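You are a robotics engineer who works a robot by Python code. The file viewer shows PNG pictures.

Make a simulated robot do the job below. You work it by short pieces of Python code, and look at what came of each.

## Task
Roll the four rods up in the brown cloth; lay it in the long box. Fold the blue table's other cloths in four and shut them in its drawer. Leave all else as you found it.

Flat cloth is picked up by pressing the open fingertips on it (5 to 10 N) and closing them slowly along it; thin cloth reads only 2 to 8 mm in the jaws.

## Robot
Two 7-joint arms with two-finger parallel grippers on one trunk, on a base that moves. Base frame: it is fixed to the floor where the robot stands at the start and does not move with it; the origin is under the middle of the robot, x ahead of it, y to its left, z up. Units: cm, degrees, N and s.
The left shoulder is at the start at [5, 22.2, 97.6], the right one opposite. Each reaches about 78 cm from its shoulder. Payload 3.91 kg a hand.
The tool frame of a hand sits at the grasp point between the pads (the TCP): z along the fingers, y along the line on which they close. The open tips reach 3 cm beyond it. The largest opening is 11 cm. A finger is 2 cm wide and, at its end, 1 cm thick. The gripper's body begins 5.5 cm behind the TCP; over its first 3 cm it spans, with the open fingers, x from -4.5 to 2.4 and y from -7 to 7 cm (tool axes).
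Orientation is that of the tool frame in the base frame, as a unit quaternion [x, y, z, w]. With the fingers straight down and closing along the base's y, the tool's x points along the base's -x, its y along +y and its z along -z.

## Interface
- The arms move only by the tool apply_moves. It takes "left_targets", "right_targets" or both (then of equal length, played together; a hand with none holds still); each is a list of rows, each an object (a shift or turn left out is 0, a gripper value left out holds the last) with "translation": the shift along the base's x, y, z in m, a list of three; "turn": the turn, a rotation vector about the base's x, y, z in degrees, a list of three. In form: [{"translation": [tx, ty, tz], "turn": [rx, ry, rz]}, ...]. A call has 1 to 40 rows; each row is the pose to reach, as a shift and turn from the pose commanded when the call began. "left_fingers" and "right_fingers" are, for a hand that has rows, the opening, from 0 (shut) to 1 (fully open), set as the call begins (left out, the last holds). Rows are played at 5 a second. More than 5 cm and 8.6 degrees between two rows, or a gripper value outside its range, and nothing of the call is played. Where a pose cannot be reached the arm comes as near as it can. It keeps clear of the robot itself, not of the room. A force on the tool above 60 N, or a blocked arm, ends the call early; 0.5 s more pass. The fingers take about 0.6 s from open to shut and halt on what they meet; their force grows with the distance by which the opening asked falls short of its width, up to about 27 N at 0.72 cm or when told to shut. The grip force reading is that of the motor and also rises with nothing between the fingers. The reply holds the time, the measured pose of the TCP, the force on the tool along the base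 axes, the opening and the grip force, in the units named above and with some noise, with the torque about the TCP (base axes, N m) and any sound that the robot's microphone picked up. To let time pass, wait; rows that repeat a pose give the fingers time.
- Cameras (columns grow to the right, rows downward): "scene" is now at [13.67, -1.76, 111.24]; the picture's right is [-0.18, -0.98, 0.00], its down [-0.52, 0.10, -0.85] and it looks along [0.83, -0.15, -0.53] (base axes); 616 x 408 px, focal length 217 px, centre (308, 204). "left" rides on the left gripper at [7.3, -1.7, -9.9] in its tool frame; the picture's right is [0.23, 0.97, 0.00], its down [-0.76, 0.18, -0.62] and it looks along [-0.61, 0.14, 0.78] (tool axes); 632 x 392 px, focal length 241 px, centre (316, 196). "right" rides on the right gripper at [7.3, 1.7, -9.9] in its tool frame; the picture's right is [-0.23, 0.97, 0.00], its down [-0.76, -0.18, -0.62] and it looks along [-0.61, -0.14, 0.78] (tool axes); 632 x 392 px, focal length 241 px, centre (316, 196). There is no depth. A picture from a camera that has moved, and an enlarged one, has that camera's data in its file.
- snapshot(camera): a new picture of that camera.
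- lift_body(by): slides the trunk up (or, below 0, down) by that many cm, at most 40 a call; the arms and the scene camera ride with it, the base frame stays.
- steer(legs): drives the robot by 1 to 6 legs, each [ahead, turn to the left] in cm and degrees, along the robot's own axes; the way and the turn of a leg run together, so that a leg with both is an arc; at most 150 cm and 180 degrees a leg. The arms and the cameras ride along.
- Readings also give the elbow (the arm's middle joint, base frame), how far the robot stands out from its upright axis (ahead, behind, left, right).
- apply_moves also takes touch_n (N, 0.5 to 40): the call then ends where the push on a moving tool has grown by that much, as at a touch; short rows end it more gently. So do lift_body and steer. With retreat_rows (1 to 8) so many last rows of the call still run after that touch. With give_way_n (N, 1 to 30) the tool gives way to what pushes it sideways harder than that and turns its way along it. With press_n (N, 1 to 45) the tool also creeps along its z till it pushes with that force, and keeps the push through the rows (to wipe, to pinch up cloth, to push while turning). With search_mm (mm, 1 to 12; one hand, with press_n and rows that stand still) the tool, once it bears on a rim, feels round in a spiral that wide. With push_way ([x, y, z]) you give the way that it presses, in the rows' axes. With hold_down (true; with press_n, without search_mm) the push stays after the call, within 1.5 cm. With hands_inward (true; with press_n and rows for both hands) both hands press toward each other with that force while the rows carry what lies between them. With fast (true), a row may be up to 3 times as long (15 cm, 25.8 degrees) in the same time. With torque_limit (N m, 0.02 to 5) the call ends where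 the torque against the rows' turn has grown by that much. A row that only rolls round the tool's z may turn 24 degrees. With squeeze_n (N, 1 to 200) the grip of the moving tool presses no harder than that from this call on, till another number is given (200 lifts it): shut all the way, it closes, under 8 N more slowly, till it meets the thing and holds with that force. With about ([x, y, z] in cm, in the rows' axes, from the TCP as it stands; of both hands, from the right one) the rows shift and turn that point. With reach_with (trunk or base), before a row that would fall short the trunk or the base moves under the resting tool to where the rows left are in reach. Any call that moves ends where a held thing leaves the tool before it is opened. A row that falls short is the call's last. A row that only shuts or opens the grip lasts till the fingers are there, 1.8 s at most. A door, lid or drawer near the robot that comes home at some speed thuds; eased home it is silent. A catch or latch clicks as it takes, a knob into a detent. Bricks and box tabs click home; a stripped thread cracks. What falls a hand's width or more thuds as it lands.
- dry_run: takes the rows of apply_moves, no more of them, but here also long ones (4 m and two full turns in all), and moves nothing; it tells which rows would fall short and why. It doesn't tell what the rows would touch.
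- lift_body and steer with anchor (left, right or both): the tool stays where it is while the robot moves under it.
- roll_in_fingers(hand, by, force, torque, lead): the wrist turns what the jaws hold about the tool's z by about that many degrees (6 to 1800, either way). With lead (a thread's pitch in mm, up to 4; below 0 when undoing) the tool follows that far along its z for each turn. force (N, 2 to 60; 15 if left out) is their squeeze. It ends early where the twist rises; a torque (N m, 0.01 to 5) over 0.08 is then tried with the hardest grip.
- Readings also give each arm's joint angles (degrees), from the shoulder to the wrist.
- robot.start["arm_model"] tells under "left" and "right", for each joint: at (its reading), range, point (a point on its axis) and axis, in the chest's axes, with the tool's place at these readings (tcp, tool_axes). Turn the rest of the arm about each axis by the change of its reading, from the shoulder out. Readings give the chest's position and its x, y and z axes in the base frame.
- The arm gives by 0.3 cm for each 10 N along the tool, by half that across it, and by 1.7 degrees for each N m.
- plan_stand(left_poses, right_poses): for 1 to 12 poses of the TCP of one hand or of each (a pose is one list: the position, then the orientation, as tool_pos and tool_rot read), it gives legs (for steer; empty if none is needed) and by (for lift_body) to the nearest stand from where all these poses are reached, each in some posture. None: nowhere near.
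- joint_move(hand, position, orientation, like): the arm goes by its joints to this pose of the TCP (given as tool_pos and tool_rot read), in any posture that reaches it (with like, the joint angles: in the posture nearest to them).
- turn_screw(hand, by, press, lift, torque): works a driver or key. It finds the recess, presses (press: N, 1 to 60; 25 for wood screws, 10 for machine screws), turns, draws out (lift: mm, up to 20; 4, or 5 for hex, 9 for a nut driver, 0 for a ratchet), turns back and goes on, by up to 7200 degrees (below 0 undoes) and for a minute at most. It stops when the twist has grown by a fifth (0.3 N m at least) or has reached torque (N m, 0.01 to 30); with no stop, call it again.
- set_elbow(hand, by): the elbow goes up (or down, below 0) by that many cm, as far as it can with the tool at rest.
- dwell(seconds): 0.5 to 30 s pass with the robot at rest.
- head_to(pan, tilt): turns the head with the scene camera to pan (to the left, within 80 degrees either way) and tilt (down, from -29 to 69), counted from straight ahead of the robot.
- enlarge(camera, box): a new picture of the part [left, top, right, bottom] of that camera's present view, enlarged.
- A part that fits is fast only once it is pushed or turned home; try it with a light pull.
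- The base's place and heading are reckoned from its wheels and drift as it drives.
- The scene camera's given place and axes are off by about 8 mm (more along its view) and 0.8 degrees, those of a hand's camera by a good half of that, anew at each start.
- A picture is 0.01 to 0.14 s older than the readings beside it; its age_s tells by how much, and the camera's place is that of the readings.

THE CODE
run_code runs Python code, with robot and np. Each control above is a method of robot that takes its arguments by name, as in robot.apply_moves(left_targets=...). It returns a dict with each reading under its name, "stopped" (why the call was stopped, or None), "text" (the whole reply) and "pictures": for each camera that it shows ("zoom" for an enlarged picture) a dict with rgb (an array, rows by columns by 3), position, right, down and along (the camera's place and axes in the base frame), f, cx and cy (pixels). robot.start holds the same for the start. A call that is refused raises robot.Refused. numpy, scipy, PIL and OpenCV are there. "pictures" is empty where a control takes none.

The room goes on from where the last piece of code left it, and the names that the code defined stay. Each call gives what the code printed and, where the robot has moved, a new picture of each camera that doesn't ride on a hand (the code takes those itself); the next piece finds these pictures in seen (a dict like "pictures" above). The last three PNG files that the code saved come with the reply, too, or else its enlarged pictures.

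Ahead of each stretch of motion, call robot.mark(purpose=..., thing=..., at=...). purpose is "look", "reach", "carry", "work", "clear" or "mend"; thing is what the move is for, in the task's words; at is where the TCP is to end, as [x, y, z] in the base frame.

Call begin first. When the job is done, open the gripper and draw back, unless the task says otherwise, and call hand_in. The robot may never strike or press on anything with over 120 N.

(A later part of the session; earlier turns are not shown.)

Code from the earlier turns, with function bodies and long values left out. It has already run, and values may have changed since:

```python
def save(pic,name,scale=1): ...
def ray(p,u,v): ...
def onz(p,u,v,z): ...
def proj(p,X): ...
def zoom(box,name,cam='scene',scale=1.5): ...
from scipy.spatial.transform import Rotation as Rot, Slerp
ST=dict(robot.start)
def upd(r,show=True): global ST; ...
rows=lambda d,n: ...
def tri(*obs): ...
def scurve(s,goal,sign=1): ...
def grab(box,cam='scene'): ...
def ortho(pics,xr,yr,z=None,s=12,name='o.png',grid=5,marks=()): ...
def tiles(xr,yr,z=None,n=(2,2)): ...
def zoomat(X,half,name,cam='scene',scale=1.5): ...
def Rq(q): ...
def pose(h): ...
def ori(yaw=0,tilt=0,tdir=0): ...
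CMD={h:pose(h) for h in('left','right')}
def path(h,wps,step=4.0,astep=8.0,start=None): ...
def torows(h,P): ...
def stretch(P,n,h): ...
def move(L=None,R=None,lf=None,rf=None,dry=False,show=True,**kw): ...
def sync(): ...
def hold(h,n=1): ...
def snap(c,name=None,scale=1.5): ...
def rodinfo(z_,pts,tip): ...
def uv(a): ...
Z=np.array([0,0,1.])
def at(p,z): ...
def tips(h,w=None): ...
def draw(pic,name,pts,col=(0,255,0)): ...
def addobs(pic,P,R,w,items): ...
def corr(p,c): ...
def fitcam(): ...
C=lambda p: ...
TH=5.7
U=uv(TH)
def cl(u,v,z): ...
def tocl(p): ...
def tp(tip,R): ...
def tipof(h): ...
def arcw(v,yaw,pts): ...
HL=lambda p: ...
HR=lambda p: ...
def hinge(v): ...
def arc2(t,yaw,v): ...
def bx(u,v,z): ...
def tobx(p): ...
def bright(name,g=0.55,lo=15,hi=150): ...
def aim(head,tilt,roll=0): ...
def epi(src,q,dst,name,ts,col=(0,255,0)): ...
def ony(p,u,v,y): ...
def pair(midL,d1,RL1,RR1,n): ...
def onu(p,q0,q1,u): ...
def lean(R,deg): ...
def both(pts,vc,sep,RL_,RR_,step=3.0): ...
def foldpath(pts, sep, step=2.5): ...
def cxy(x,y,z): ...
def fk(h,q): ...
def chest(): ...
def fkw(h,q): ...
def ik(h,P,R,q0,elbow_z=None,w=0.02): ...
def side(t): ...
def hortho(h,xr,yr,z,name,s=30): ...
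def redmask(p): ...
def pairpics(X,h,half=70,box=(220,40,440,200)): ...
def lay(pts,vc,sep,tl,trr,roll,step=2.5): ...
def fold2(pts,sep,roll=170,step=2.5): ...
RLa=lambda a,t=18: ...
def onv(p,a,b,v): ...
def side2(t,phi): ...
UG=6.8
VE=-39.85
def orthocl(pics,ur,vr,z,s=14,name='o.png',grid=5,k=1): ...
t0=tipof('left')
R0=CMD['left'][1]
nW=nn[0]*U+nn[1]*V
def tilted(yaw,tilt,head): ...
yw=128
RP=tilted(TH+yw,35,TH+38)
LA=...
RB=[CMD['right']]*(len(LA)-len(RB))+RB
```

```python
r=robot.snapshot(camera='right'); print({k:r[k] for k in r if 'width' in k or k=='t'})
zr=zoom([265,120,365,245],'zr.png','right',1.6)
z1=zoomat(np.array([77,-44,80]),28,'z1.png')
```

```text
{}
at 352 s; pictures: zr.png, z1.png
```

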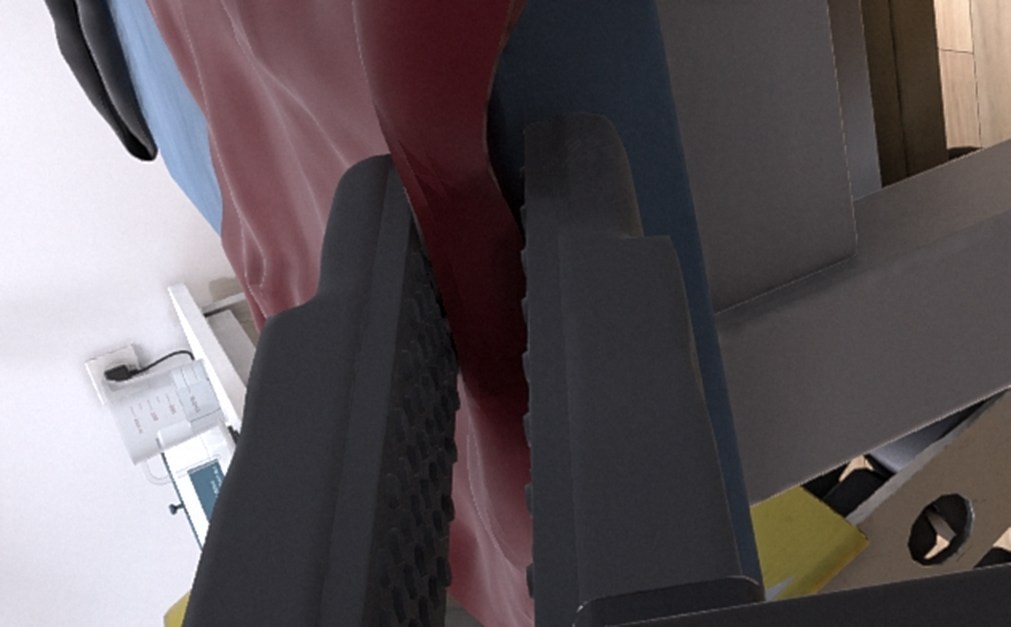

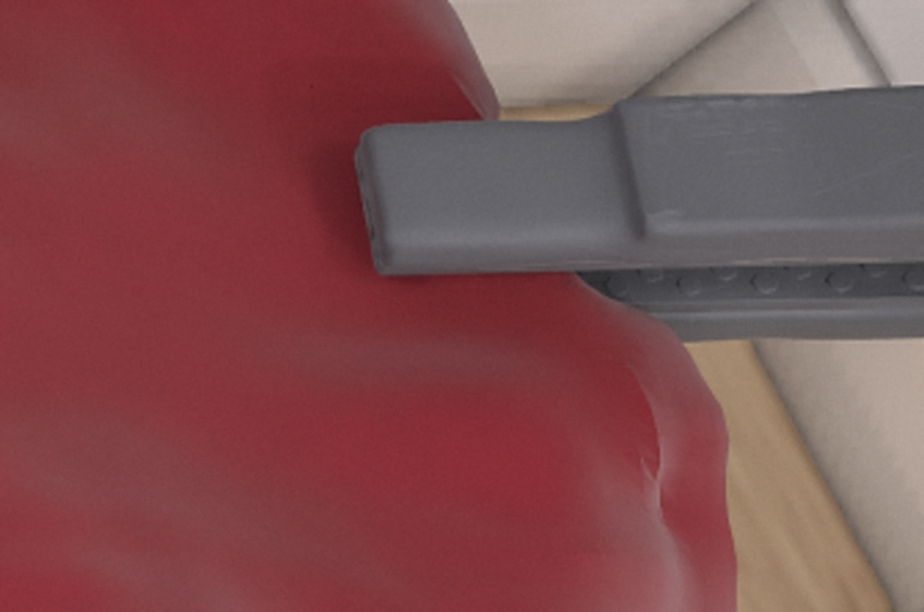

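```python
sync()
arc=[(0.6,82.8,52),(2.8,86.3,36),(6.6,89.1,20)]
RC=path('right',[tp(cl(UG,VE+dv,z),side2(t,12))+(2.5,) for dv,z,t in arc])
robot.mark(purpose='work',thing='red cloth',at=[float(x) for x in RC[-1][0]])
r=move(None,RC)
pr=snap('right','r.png',1.5)
z1=zoomat(np.array([75,-33,84]),75,'z1.png')
```

```text
t=353.9 stop=None
 L [91.72, 28.54, 98.18] q[0.878, -0.373, 0.123, -0.273] F[2.1, 1.3, 1.3] w8.24 g0.1
 R [75.64, -36.56, 91.92] q[0.979, 0.033, 0.094, -0.177] F[1.0, 0.1, 0.8] w1.12 g27.0
  >> right joints allow a turn about the tool's z of: [140.0, -200.0] | stops so far: 1
at 354 s; pictures: scene, r.png, z1.png
```

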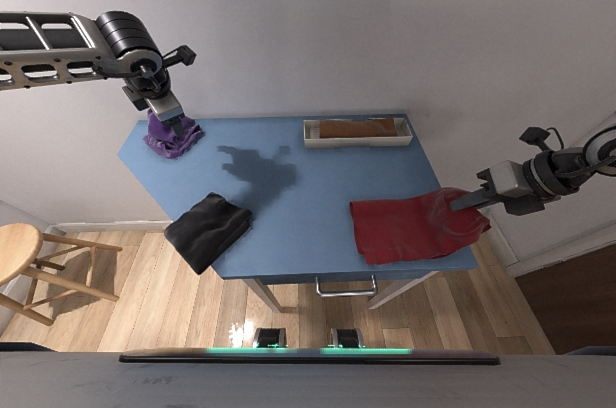

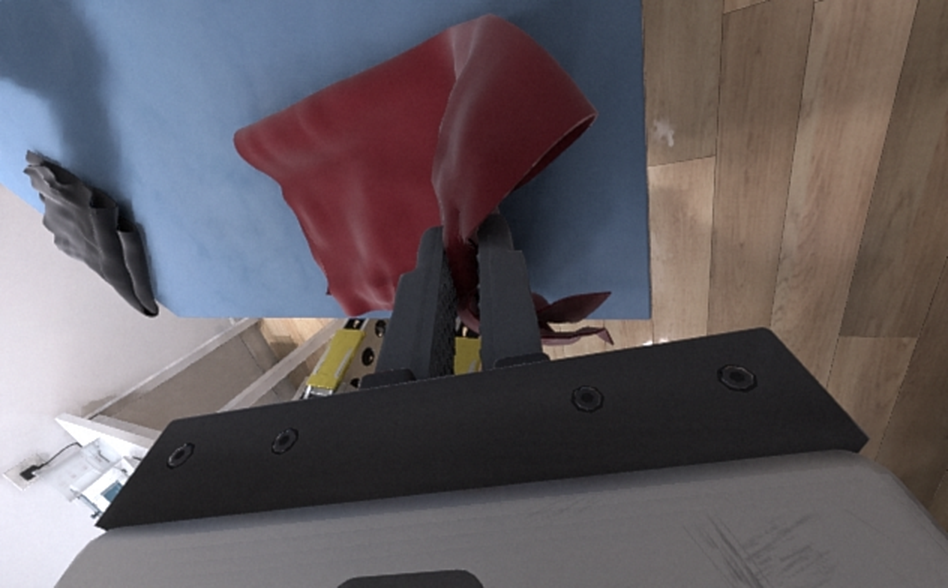

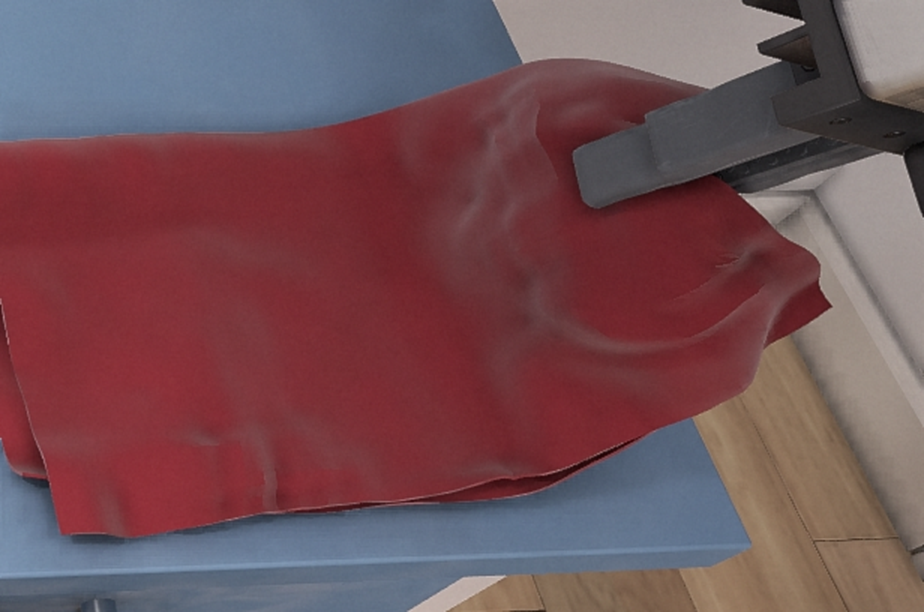

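```python
arc=[(11.6,90.3,2),(16.5,89.6,-14),(20.2,86.8,-27),(22.0,84.2,-37)]
RC=path('right',[tp(cl(UG,VE+dv,z),side2(t,12))+(2.5,) for dv,z,t in arc])
robot.mark(purpose='work',thing='red cloth',at=[float(x) for x in RC[-1][0]])
if 'every row' in move(None,RC,dry=True):
    r=move(None,RC)
    print(ST['right_joint angles'])
    pr=snap('right','r.png',1.5)
    z1=zoomat(np.array([75,-22,82]),65,'z1.png')
```

```text
dry 11 rows: every row is in reach
t=356.5 stop=None
 L [91.7, 28.58, 98.23] q[0.878, -0.373, 0.123, -0.273] F[2.4, 2.4, 0.7] w8.24 g0.1
 R [73.75, -18.48, 86.56] q[0.94, 0.083, 0.117, 0.31] F[-0.2, 0.5, 1.5] w1.04 g27.1
  >> right joints allow a turn about the tool's z of: [80.0, -270.0] | stops so far: 1
[83.7, 14.9, -117.8, 112.2, -114.0, 103.9, 97.1]
at 357 s; pictures: scene, r.png, z1.png
```

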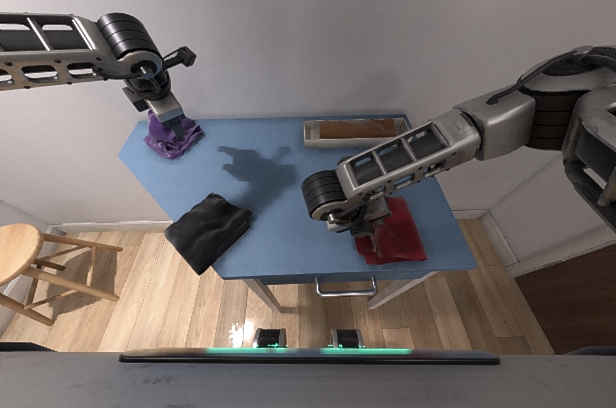

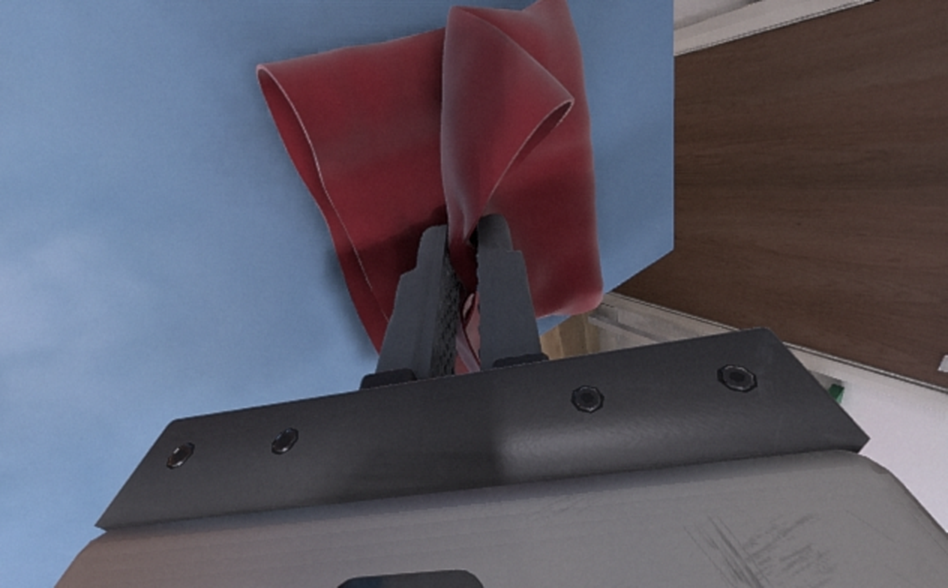

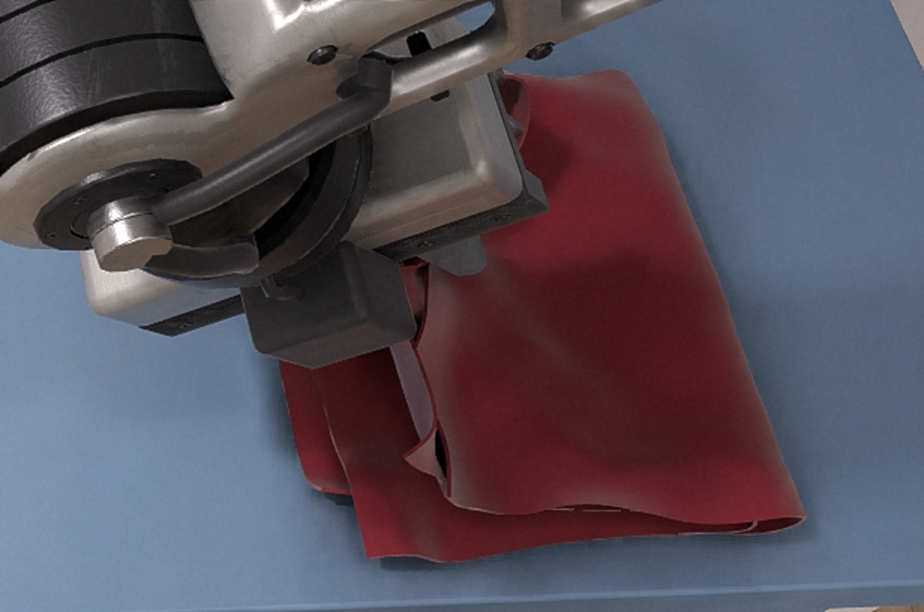

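```python
H=HR(pr); Z1=C(z1)
for q in [(530,110),(528,95),(515,80),(520,140)]:
    X,e=tri((H,572,100),(Z1,*q)); print(q,tocl(X),e)
print('cam',tocl(H['position']),'tip',tocl(tipof('right')))
for q in [(260,68),(445,28),(450,8),(565,3),(600,300),(378,345)]: print(q,tocl(onz(H,*q,81)))
for q in [(312,487),(366,555),(450,500),(405,457),(803,518),(625,72)]: print(q,tocl(onz(Z1,*q,80.5)),tocl(onz(Z1,*q,82.5)))
zr=zoom([260,0,420,200],'zr.png','right',1.6)
z2=zoomat(np.array([82,-24,84]),25,'z2.png')
```

```text
(530, 110) [ 10.72 -21.32  86.74] 0.3
(528, 95) [ 10.82 -21.02  87.2 ] 0.13
(515, 80) [ 10.86 -20.36  87.88] 0.06
(520, 140) [ 10.43 -21.41  86.12] 0.78
cam [ 11.05 -10.78  96.6 ] tip [  6.68 -17.82  84.22]
(260, 68) [ 14.11 -13.3   81.  ]
(445, 28) [ 14.66 -20.88  81.  ]
(450, 8) [ 15.32 -21.33  81.  ]
(565, 3) [ 15.14 -28.18  81.  ]
(600, 300) [ -2.34 -29.01  81.  ]
(378, 345) [  2.59 -13.48  81.  ]
(312, 487) [  0.47 -13.73  80.5 ] [ -0.26 -13.22  82.5 ]
(366, 555) [ -1.75 -15.05  80.5 ] [ -2.38 -14.48  82.5 ]
(450, 500) [-8.00e-02 -1.80e+01  8.05e+01] [ -0.78 -17.31  82.5 ]
(405, 457) [  1.38 -16.85  80.5 ] [  0.61 -16.21  82.5 ]
(803, 518) [ -0.97 -28.89  80.5 ] [ -1.64 -27.74  82.5 ]
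(625, 72) [ 16.17 -27.94  80.5 ] [ 14.77 -26.83  82.5 ]
at 357 s; pictures: zr.png, z2.png
```

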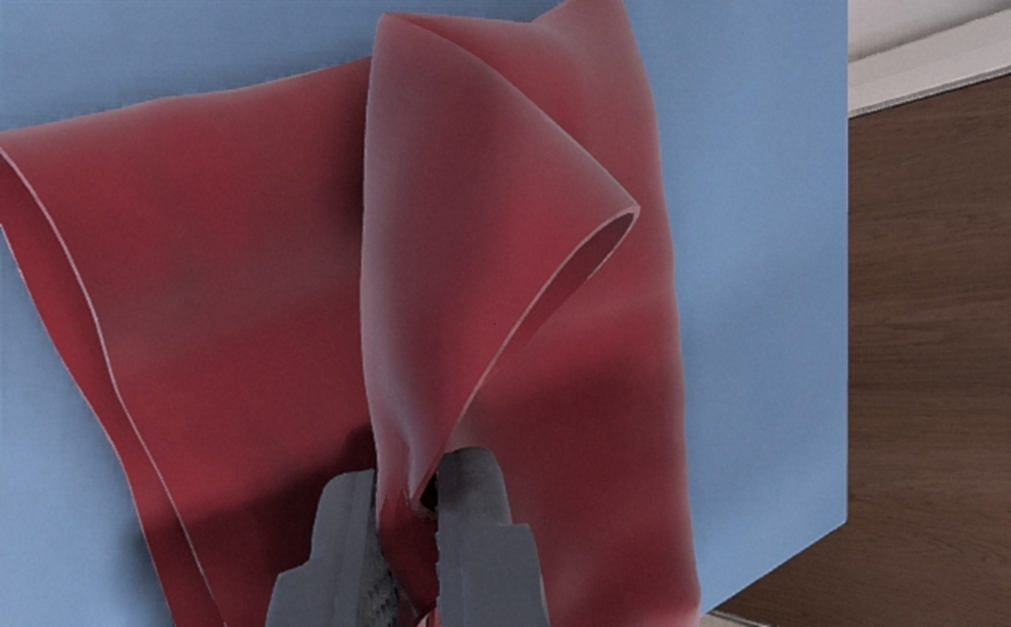

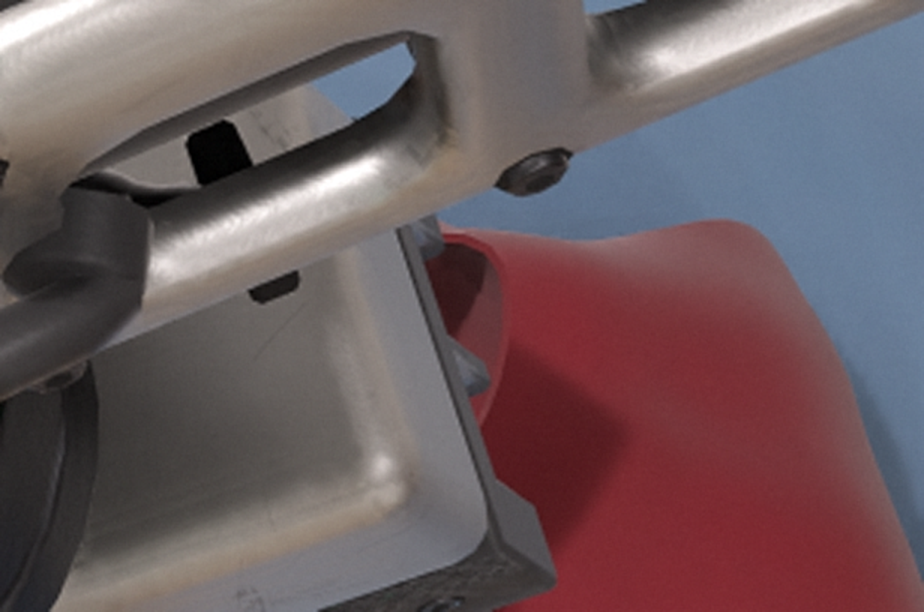

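```python
sync()
for tt in (-50,-46):
    RC=path('right',[tp(cl(UG,VE+23.5,82.4),side2(tt,12))+(1.5,)])
    if 'every row' in move(None,RC,dry=True):
        robot.mark(purpose='work',thing='red cloth',at=[float(x) for x in RC[-1][0]])
        r=move(None,RC); break
print(tt,ST['right_joint angles'])
pr=snap('right','r.png',1.5)
z1=zoomat(np.array([75,-22,82]),65,'z1.png')
```

```text
dry 3 rows: every row is in reach
t=357.6 stop=None
 L [91.7, 28.61, 98.24] q[0.878, -0.373, 0.123, -0.273] F[1.6, 1.9, 1.6] w8.24 g0.0
 R [73.77, -16.52, 84.3] q[0.898, 0.088, 0.113, 0.416] F[0.9, 2.2, 1.5] w1.04 g27.0
  >> right joints allow a turn about the tool's z of: [70.0, -270.0] | stops so far: 1
-50 [83.6, -0.8, -127.4, 97.6, -105.2, 105.5, 97.9]
at 358 s; pictures: scene, r.png, z1.png
```

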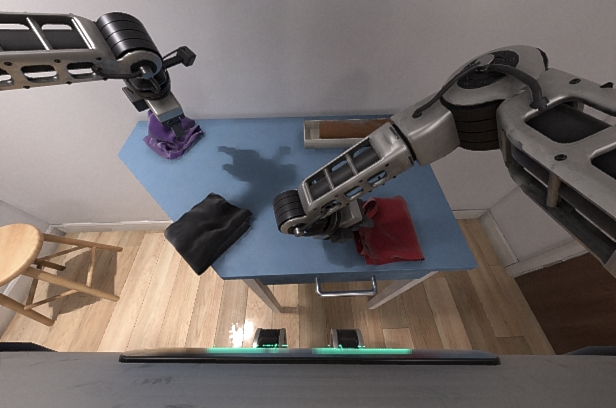

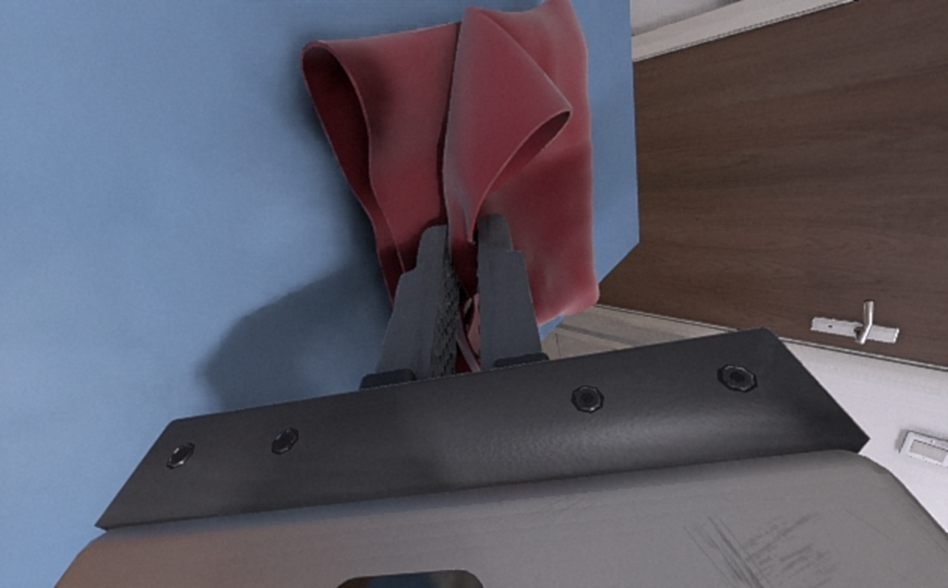

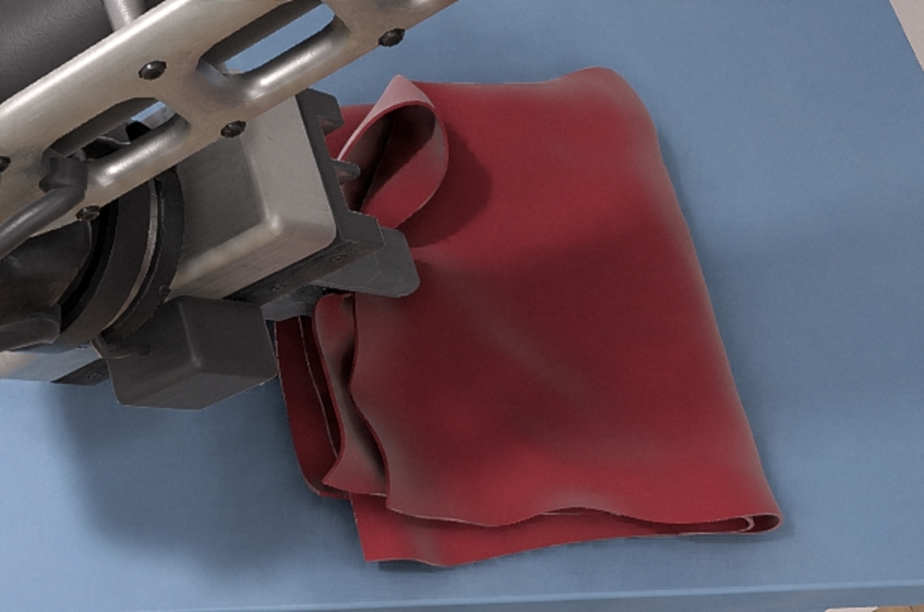

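```python
H=HR(pr); Z1=C(z1)
for q in [(437,112),(425,103),(447,140),(402,76)]:
    X,e=tri((H,570,110),(Z1,*q)); print(q,tocl(X),e)
X,e=tri((H,470,8),(Z1,402,76)); print('hinge far',tocl(X),e)
X,e=tri((H,560,0),(Z1,600,68)); print('spine far',tocl(X),e)
for q in [(305,48),(392,300)]: print(q,tocl(onz(H,*q,80.8)))
for q in [(312,487),(366,560),(388,508),(324,481),(781,522),(625,72)]: print(q,tocl(onz(Z1,*q,80.5)),tocl(onz(Z1,*q,82)))
```

```text
(437, 112) [ 10.76 -18.28  86.32] 0.05
(425, 103) [ 10.83 -17.79  86.64] 0.01
(447, 140) [ 10.47 -18.84  85.7 ] 0.41
(402, 76) [ 11.07 -16.8   87.42] 0.27
hinge far [ 14.62 -18.72  82.72] 0.03
spine far [ 15.24 -26.22  81.97] 0.08
(305, 48) [ 14.19 -13.23  80.8 ]
(392, 300) [  5.62 -13.04  80.8 ]
(312, 487) [  0.47 -13.73  80.5 ] [-8.000e-02 -1.335e+01  8.200e+01]
(366, 560) [ -1.9  -15.02  80.5 ] [ -2.37 -14.6   82.  ]
(388, 508) [ -0.28 -16.    80.5 ] [ -0.8  -15.55  82.  ]
(324, 481) [  0.66 -14.14  80.5 ] [  0.1  -13.75  82.  ]
(781, 522) [ -1.08 -28.16  80.5 ] [ -1.58 -27.31  82.  ]
(625, 72) [ 16.16 -27.94  80.5 ] [ 15.11 -27.1   82.  ]
at 358 s; pictures: none, as the robot has not moved
```

```python
robot.mark(purpose='clear',thing='red cloth',at=[float(x) for x in CMD['right'][0]])
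r=move(None,path('right',[tp(cl(UG,VE+23.5,82.7),side2(-50,12))]),rf=0.22)
pr=snap('right','r.png',1.5)
z1=zoomat(np.array([75,-22,82]),65,'z1.png')
```

```text
t=358.5 stop=None
 L [91.7, 28.6, 98.21] q[0.878, -0.373, 0.123, -0.273] F[1.6, 1.8, 1.5] w8.24 g0.0
 R [73.84, -16.52, 84.52] q[0.898, 0.088, 0.113, 0.415] F[1.2, 1.8, 0.7] w2.48 g0.1
  >> right joints allow a turn about the tool's z of: [70.0, -270.0] | stops so far: 1
at 359 s; pictures: scene, r.png, z1.png
```

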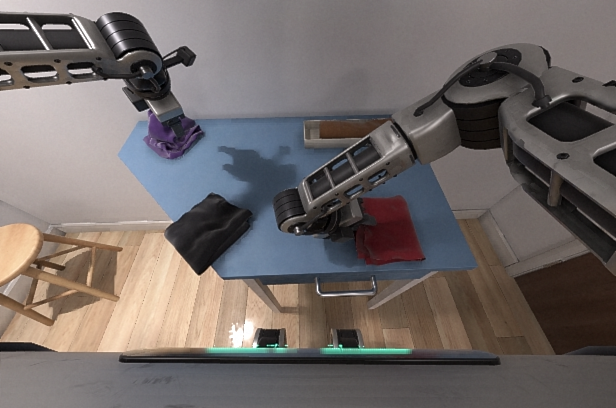

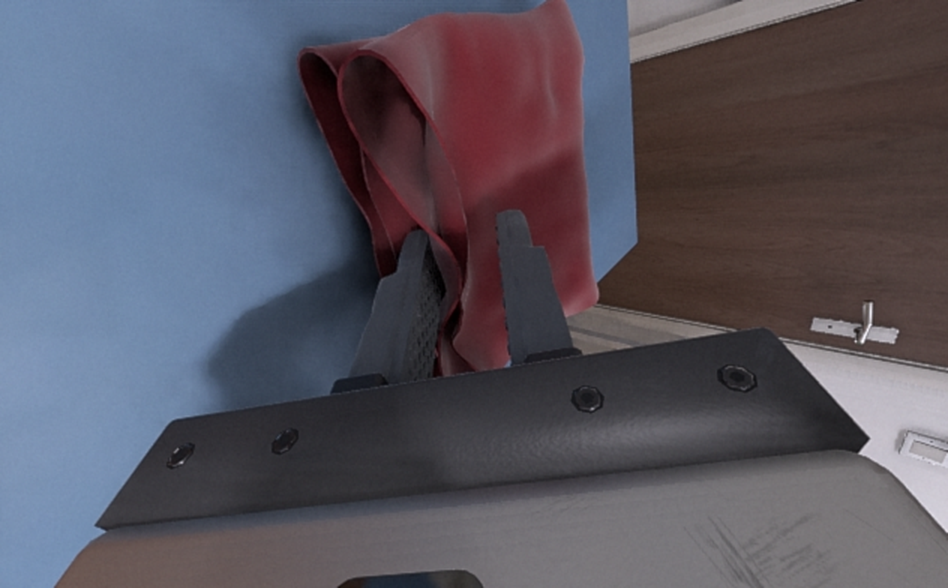

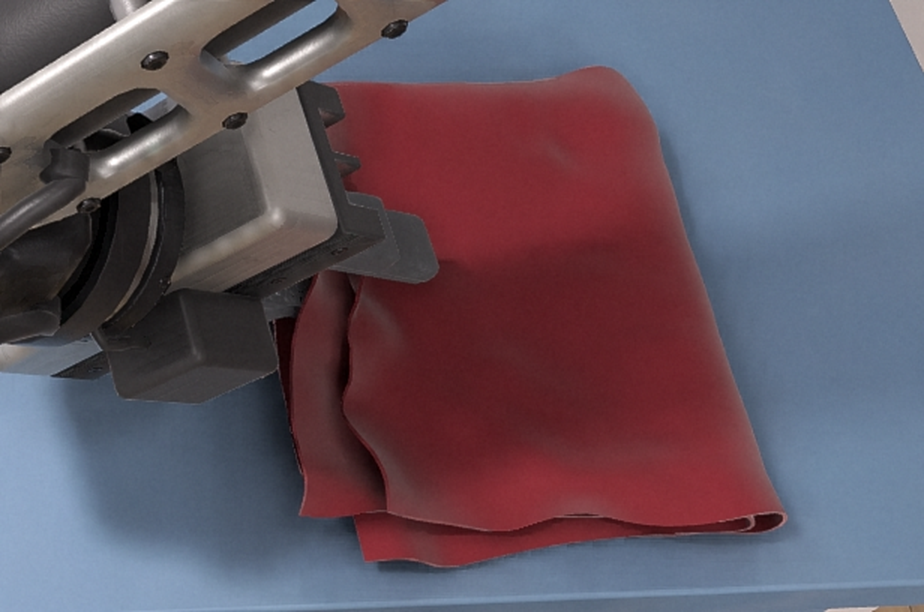

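```python
zl=zoom([195,0,375,150],'zl.png','left',1.9)
bright('zl.png',0.8,0,255) if False else None
zp2=zoom([122,92,222,165],'zp2.png')
```

```text
at 359 s; pictures: zl.png, zp2.png
```

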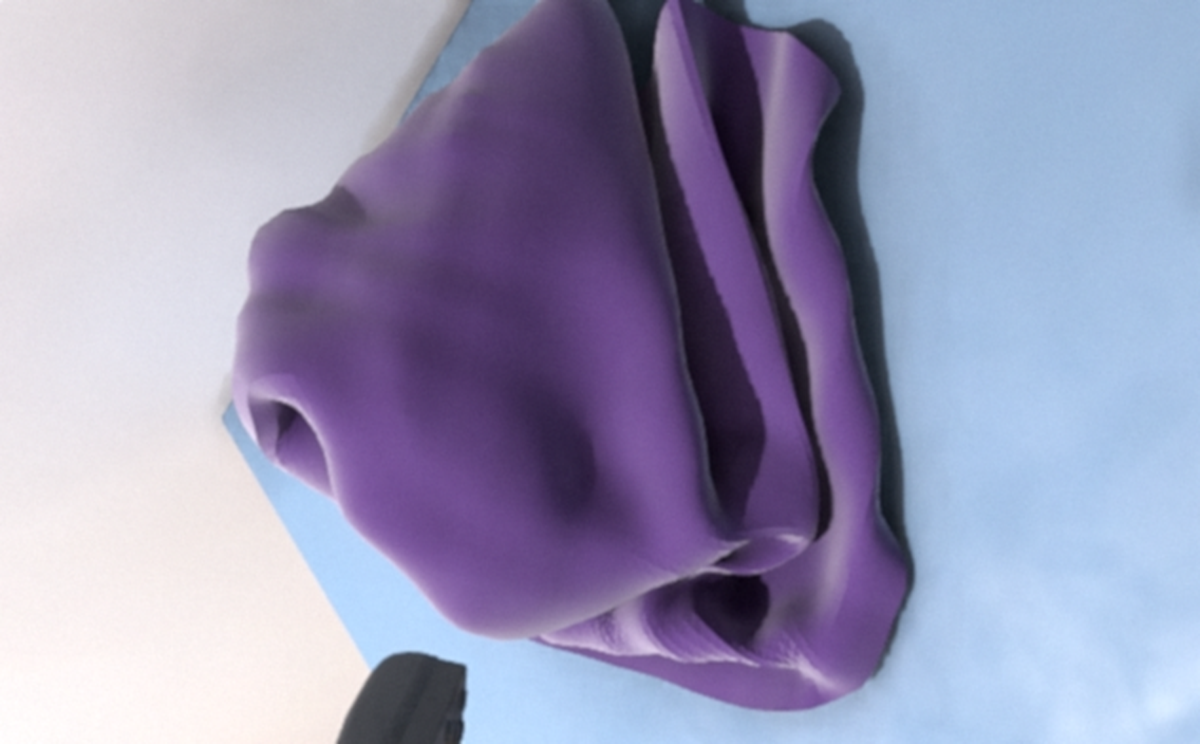

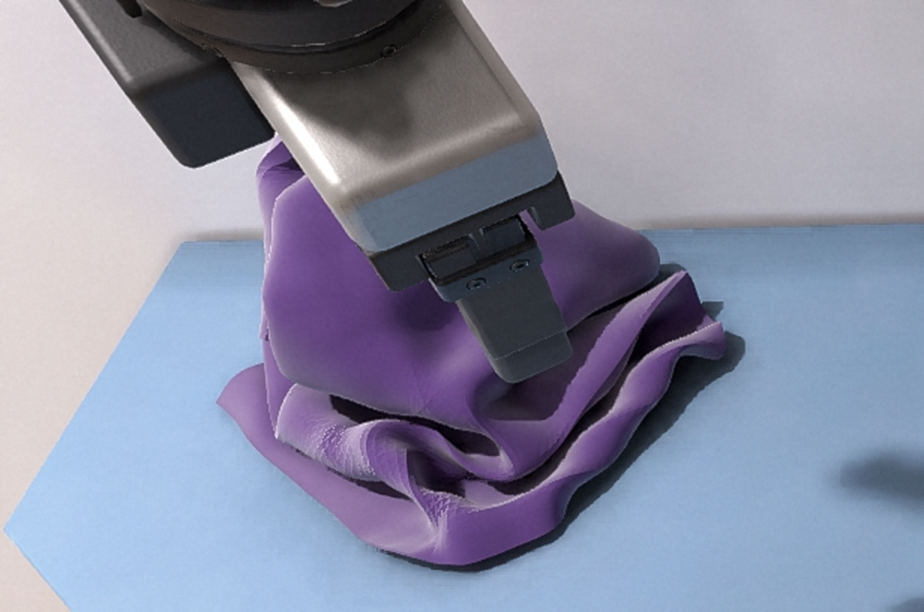

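```python
za=zoom([180,112,214,146],'za.png','scene',1.8)
zb=zoom([280,0,350,60],'zb.png','left',1.8)
HZ=HL(zl); S2=C(zp2)
for a_,b_ in [((838,90),(722,355)),((790,32),(722,325)),((680,0),(685,272)),((815,160),(680,358)),((878,440),(600,470)),((910,575),(555,530))]:
    X,e=tri((HZ,*a_),(S2,*b_)); print(a_,b_,tocl(X),e)
print(tocl(HZ['position']))
```

```text
(838, 90) (722, 355) [43.17 31.63 80.16] 0.37
(790, 32) (722, 325) [44.69 31.89 80.4 ] 0.37
(680, 0) (685, 272) [46.22 33.13 81.79] 0.34
(815, 160) (680, 358) [42.12 32.58 80.91] 0.25
(878, 440) (600, 470) [36.73 34.58 80.21] 0.32
(910, 575) (555, 530) [33.69 35.48 80.15] 0.36
[ 29.89  20.97 107.6 ]
at 359 s; pictures: za.png, zb.png
```

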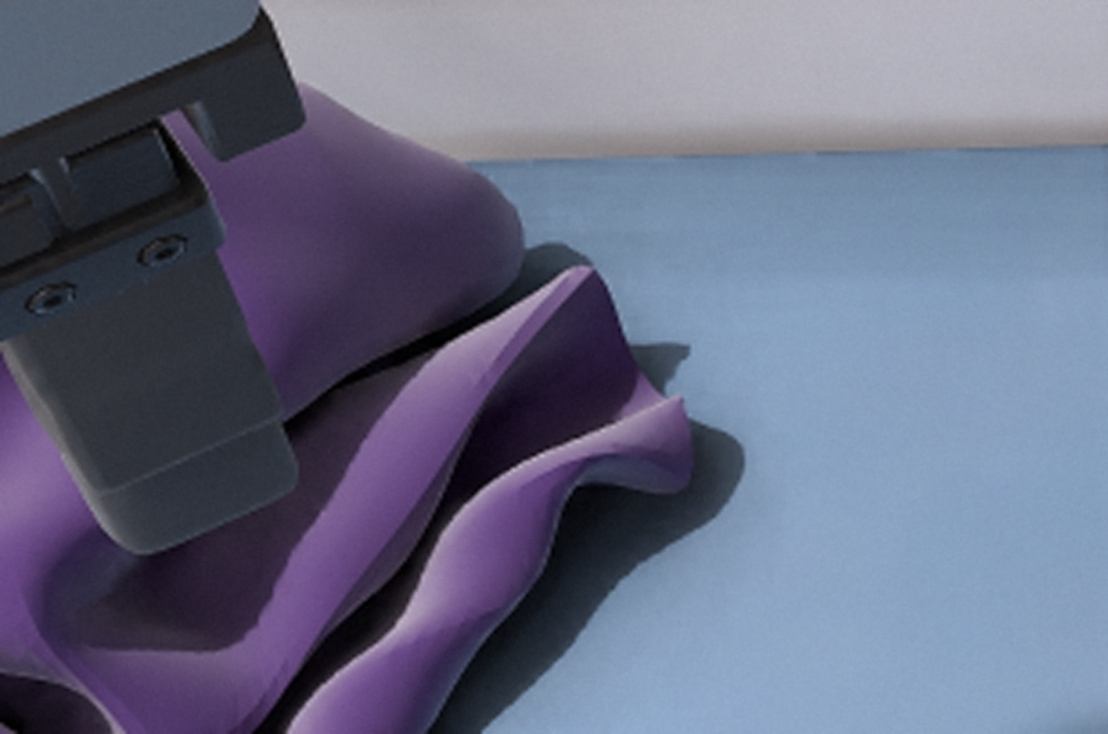

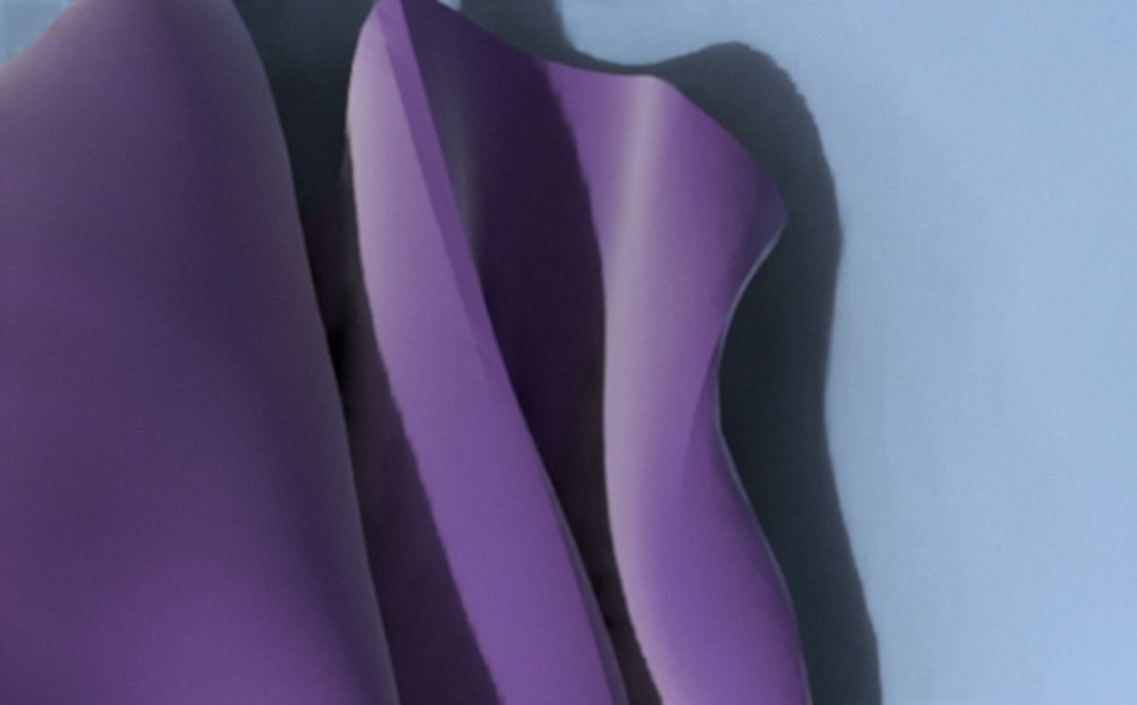

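```python
ZA=C(za); ZB=HL(zb)
print('table corner',tocl(onz(HZ,223,412,80)),tocl(onz(S2,185,241,80)))
print('shadow',tocl(onz(ZB,745,42,80)),tocl(onz(ZA,700,422,80)),'|',tocl(onz(ZB,842,240,80)),tocl(onz(ZA,730,505,80)))
print('contact',tocl(onz(HZ,912,572,80)),tocl(onz(S2,558,535,80)))
for nm,a_,b_ in [('corner',(790,215),(680,492)),('crest1 end',(652,75),(680,400)),('crest2 end',(395,0),(588,268))]:
    X,e=tri((ZB,*a_),(ZA,*b_)); print(nm,tocl(X),e)
for nm,q,z_ in [('crest1',(790,280),82.2),('crest1',(815,400),82.2),('edge',(850,290),81),('edge',(878,440),80.8),('crest2',(745,240),83.3),('crest2',(785,400),83.3),('heap flank',(665,250),83),('heap flank',(695,420),83)]:
    print(nm,tocl(onz(HZ,*q,z_)))
```

```text
table corner [51.93 56.49 80.  ] [51.36 55.52 80.  ]
shadow [44.44 31.63 80.  ] [44.84 31.45 80.  ] | [42.55 31.66 80.  ] [42.86 30.53 80.  ]
contact [33.69 35.87 80.  ] [33.5  34.97 80.  ]
corner [43.14 31.67 80.01] 0.3
crest1 end [44.77 31.97 80.44] 0.37
crest2 end [46.34 33.22 81.71] 0.36
crest1 [40.09 34.01 82.2 ]
crest1 [37.77 34.82 82.2 ]
edge [39.45 33.46 81.  ]
edge [36.53 34.63 80.8 ]
crest2 [40.92 33.93 83.3 ]
crest2 [37.87 34.86 83.3 ]
heap flank [42.24 35.93 83.  ]
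heap flank [39.04 37.36 83.  ]
at 359 s; pictures: none, as the robot has not moved
```

```python
sync()
RS=side2(-50,12)
R1=path('right',[tp(cl(UG,-12.6,82.9),RS)+(2,),tp(cl(UG,-11.5,86.5),side2(-38,10))+(2.5,)])
R2=path('right',[tp(cl(UG,-15,88),Rot.from_rotvec(U*np.radians(-15))*ori(TH-140))+(4,),tp(cl(UG,-20.4,85),ori(TH-90))+(3,),tp(cl(UG,-20.4,81.1),ori(TH-90))+(1.5,)],start=R1[-1],astep=8.4)
RG=tilted(TH+150,33,TH+20); g=cl(39.8,36.4,82.0); zt=RG.apply([0,0,1])
L1=path('left',[tp(cl(33,32.5,92),tilted(TH+138,34,TH+30))+(1.6,)])
L2=path('left',[tp(g-5*zt+0.8*Z,RG)+(1.5,),tp(g,RG)+(1.0,)],start=L1[-1])
print(len(L1),len(R1),len(L2),len(R2))
L1=stretch(L1,len(R1),'left') if len(L1)<len(R1) else L1
t=move(L1+L2,R1+R2,dry=True)
```

```text
4 4 11 16
dry 20 rows: every row is in reach
at 359 s; pictures: scene
```

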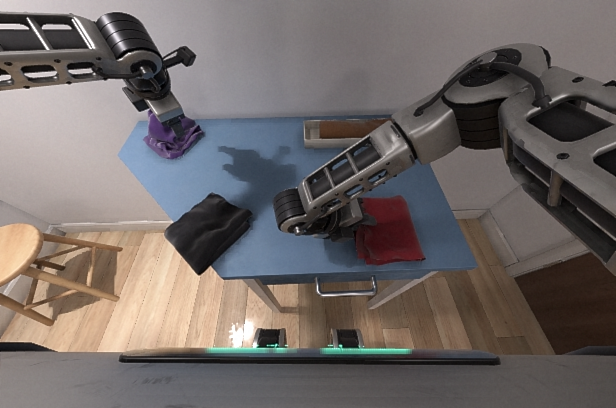

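```python
robot.mark(purpose='clear',thing='red cloth',at=[float(x) for x in R1[-1][0]])
r=move(L1,R1,lf=0.55,show=False); print(r['stopped'])
T=tiles((58,90),(-38,-8)); orthocl([C(t) for t in T],(-8,20),(-34,-6),81.2,24)
if not r['stopped']:
    robot.mark(purpose='reach',thing='red cloth and purple cloth',at=[float(x) for x in R2[-1][0]])
    r=move(L2,R2,rf=0.75)
    print(ST['right_joint angles'],ST['left_joint angles'])
    pl=snap('left','l.png',1.5); pr=snap('right','r.png',1.5)
```

```text
None
t=363.5 stop=None
 L [100.69, 36.35, 84.7] q[0.938, -0.201, 0.223, -0.174] F[-0.7, 0.4, 3.7] w6.04 g0.0
 R [74.87, -22.8, 84.12] q[0.672, 0.741, 0.003, 0.001] F[0.9, 0.7, 2.0] w8.24 g0.1
  >> left joints allow a turn about the tool's z of: [170.0, -180.0] | right joints allow a turn about the tool's z of: [190.0, -160.0] | stops so far: 1
[90.0, 44.9, -121.1, 117.2, -105.7, 62.3, -15.6] [76.1, 37.7, -102.0, 48.8, -110.9, 42.2, -1.2]
at 364 s; pictures: scene, o.png, l.png, r.png
```

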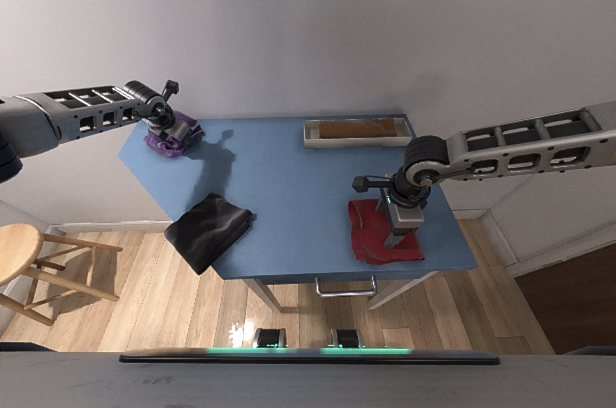

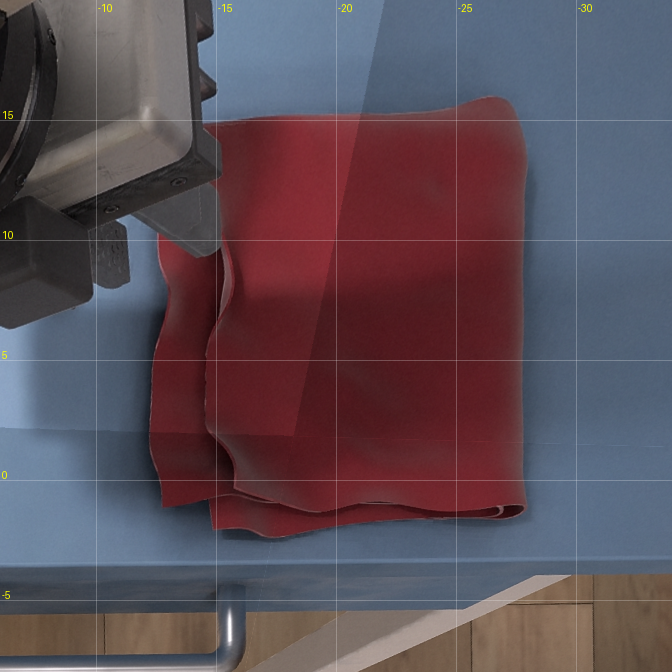

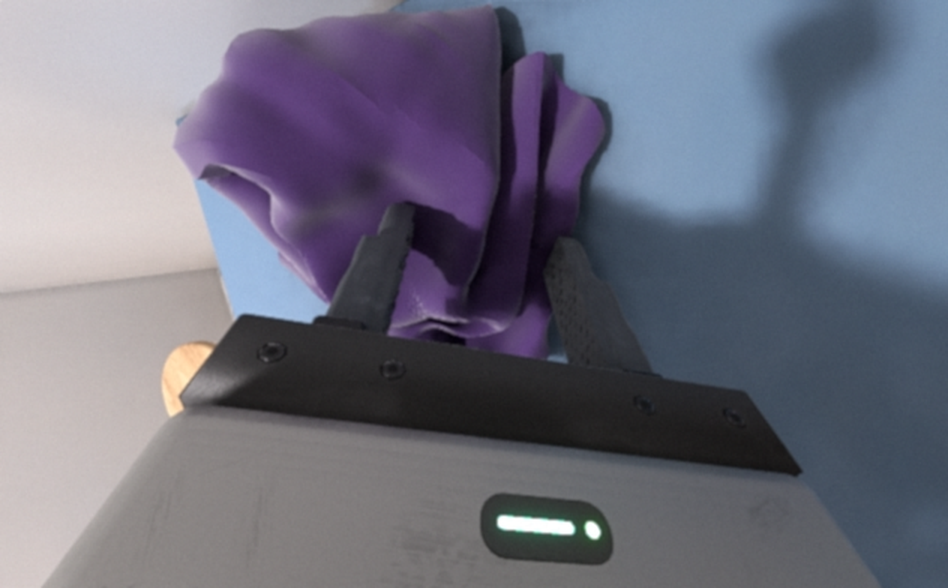

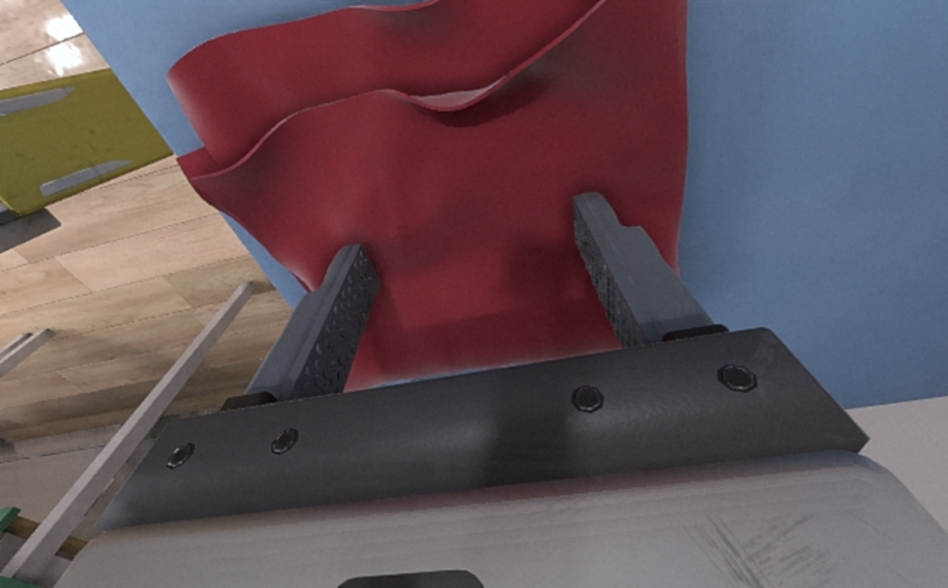

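```python
sync()
zc=81.1
B=hold('right',2)+path('right',[tp(cl(7.6,-13,zc),ori(TH-90-50))+(2,),tp(cl(6,-6,zc),ori(TH-180))+(2,),tp(cl(3.5,-2.3,zc),ori(TH-180))+(2,),tp(cl(0.7,-1.5,zc),ori(TH-180))+(1.5,)])
robot.mark(purpose='carry',thing='red cloth',at=[float(x) for x in B[-1][0]])
if 'every row' in move(None,B,dry=True):
    r=move(None,B,press_n=4)
    print(tocl(tipof('right')),ST['right_joint angles'])
    pr=snap('right','r.png',1.5)
    T=tiles((52,85),(-20,30)); orthocl([C(t) for t in T],(-12,20),(-16,34),81,18)
```

```text
dry 19 rows: every row is in reach
t=367.8 stop=None
 L [100.69, 36.35, 84.69] q[0.938, -0.201, 0.223, -0.173] F[-0.8, 0.4, 3.9] w6.04 g0.2
 R [67.04, -4.45, 83.48] q[0.999, 0.052, 0.001, -0.001] F[1.4, 0.9, 4.1] w8.24 g0.0
  >> right joints allow a turn about the tool's z of: [100.0, -280.0] | stops so far: 1
[ 0.76 -1.43 80.48] [73.8, 12.5, -106.0, 110.8, -112.2, 78.1, 100.6]
at 368 s; pictures: scene, r.png, o.png
```

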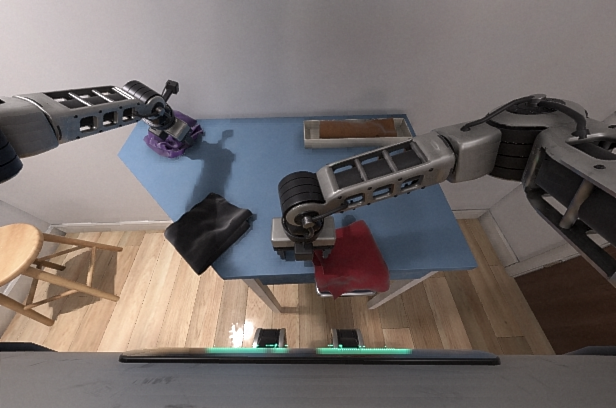

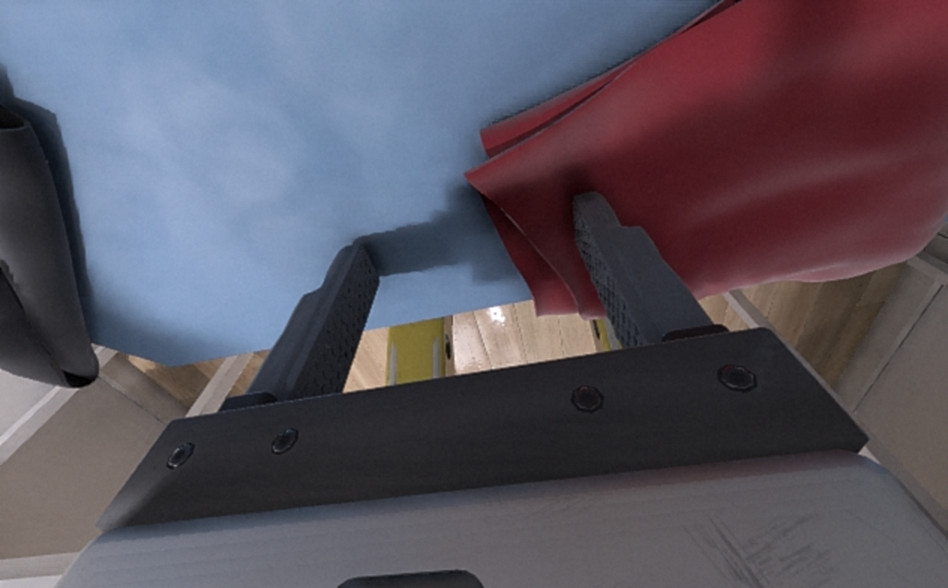

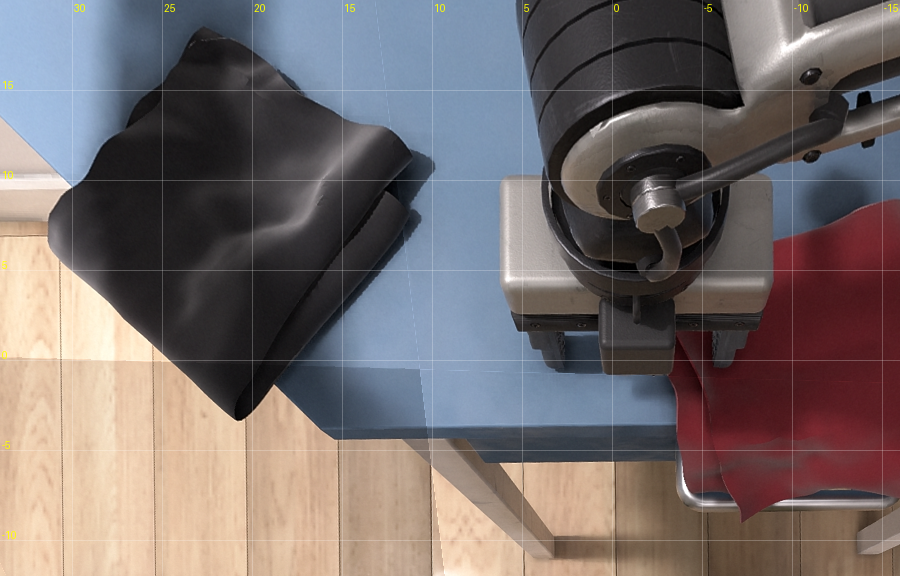

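```python
T=tiles((50,82),(-30,0)); orthocl([C(t) for t in T],(-14,16),(-26,4),80.8,26)
z1=zoomat(np.array([66,-14,80]),55,'z1.png')
zr=zoom([290,0,632,230],'zr.png','right',1.6)
```

```text
at 369 s; pictures: o.png, z1.png, zr.png
```

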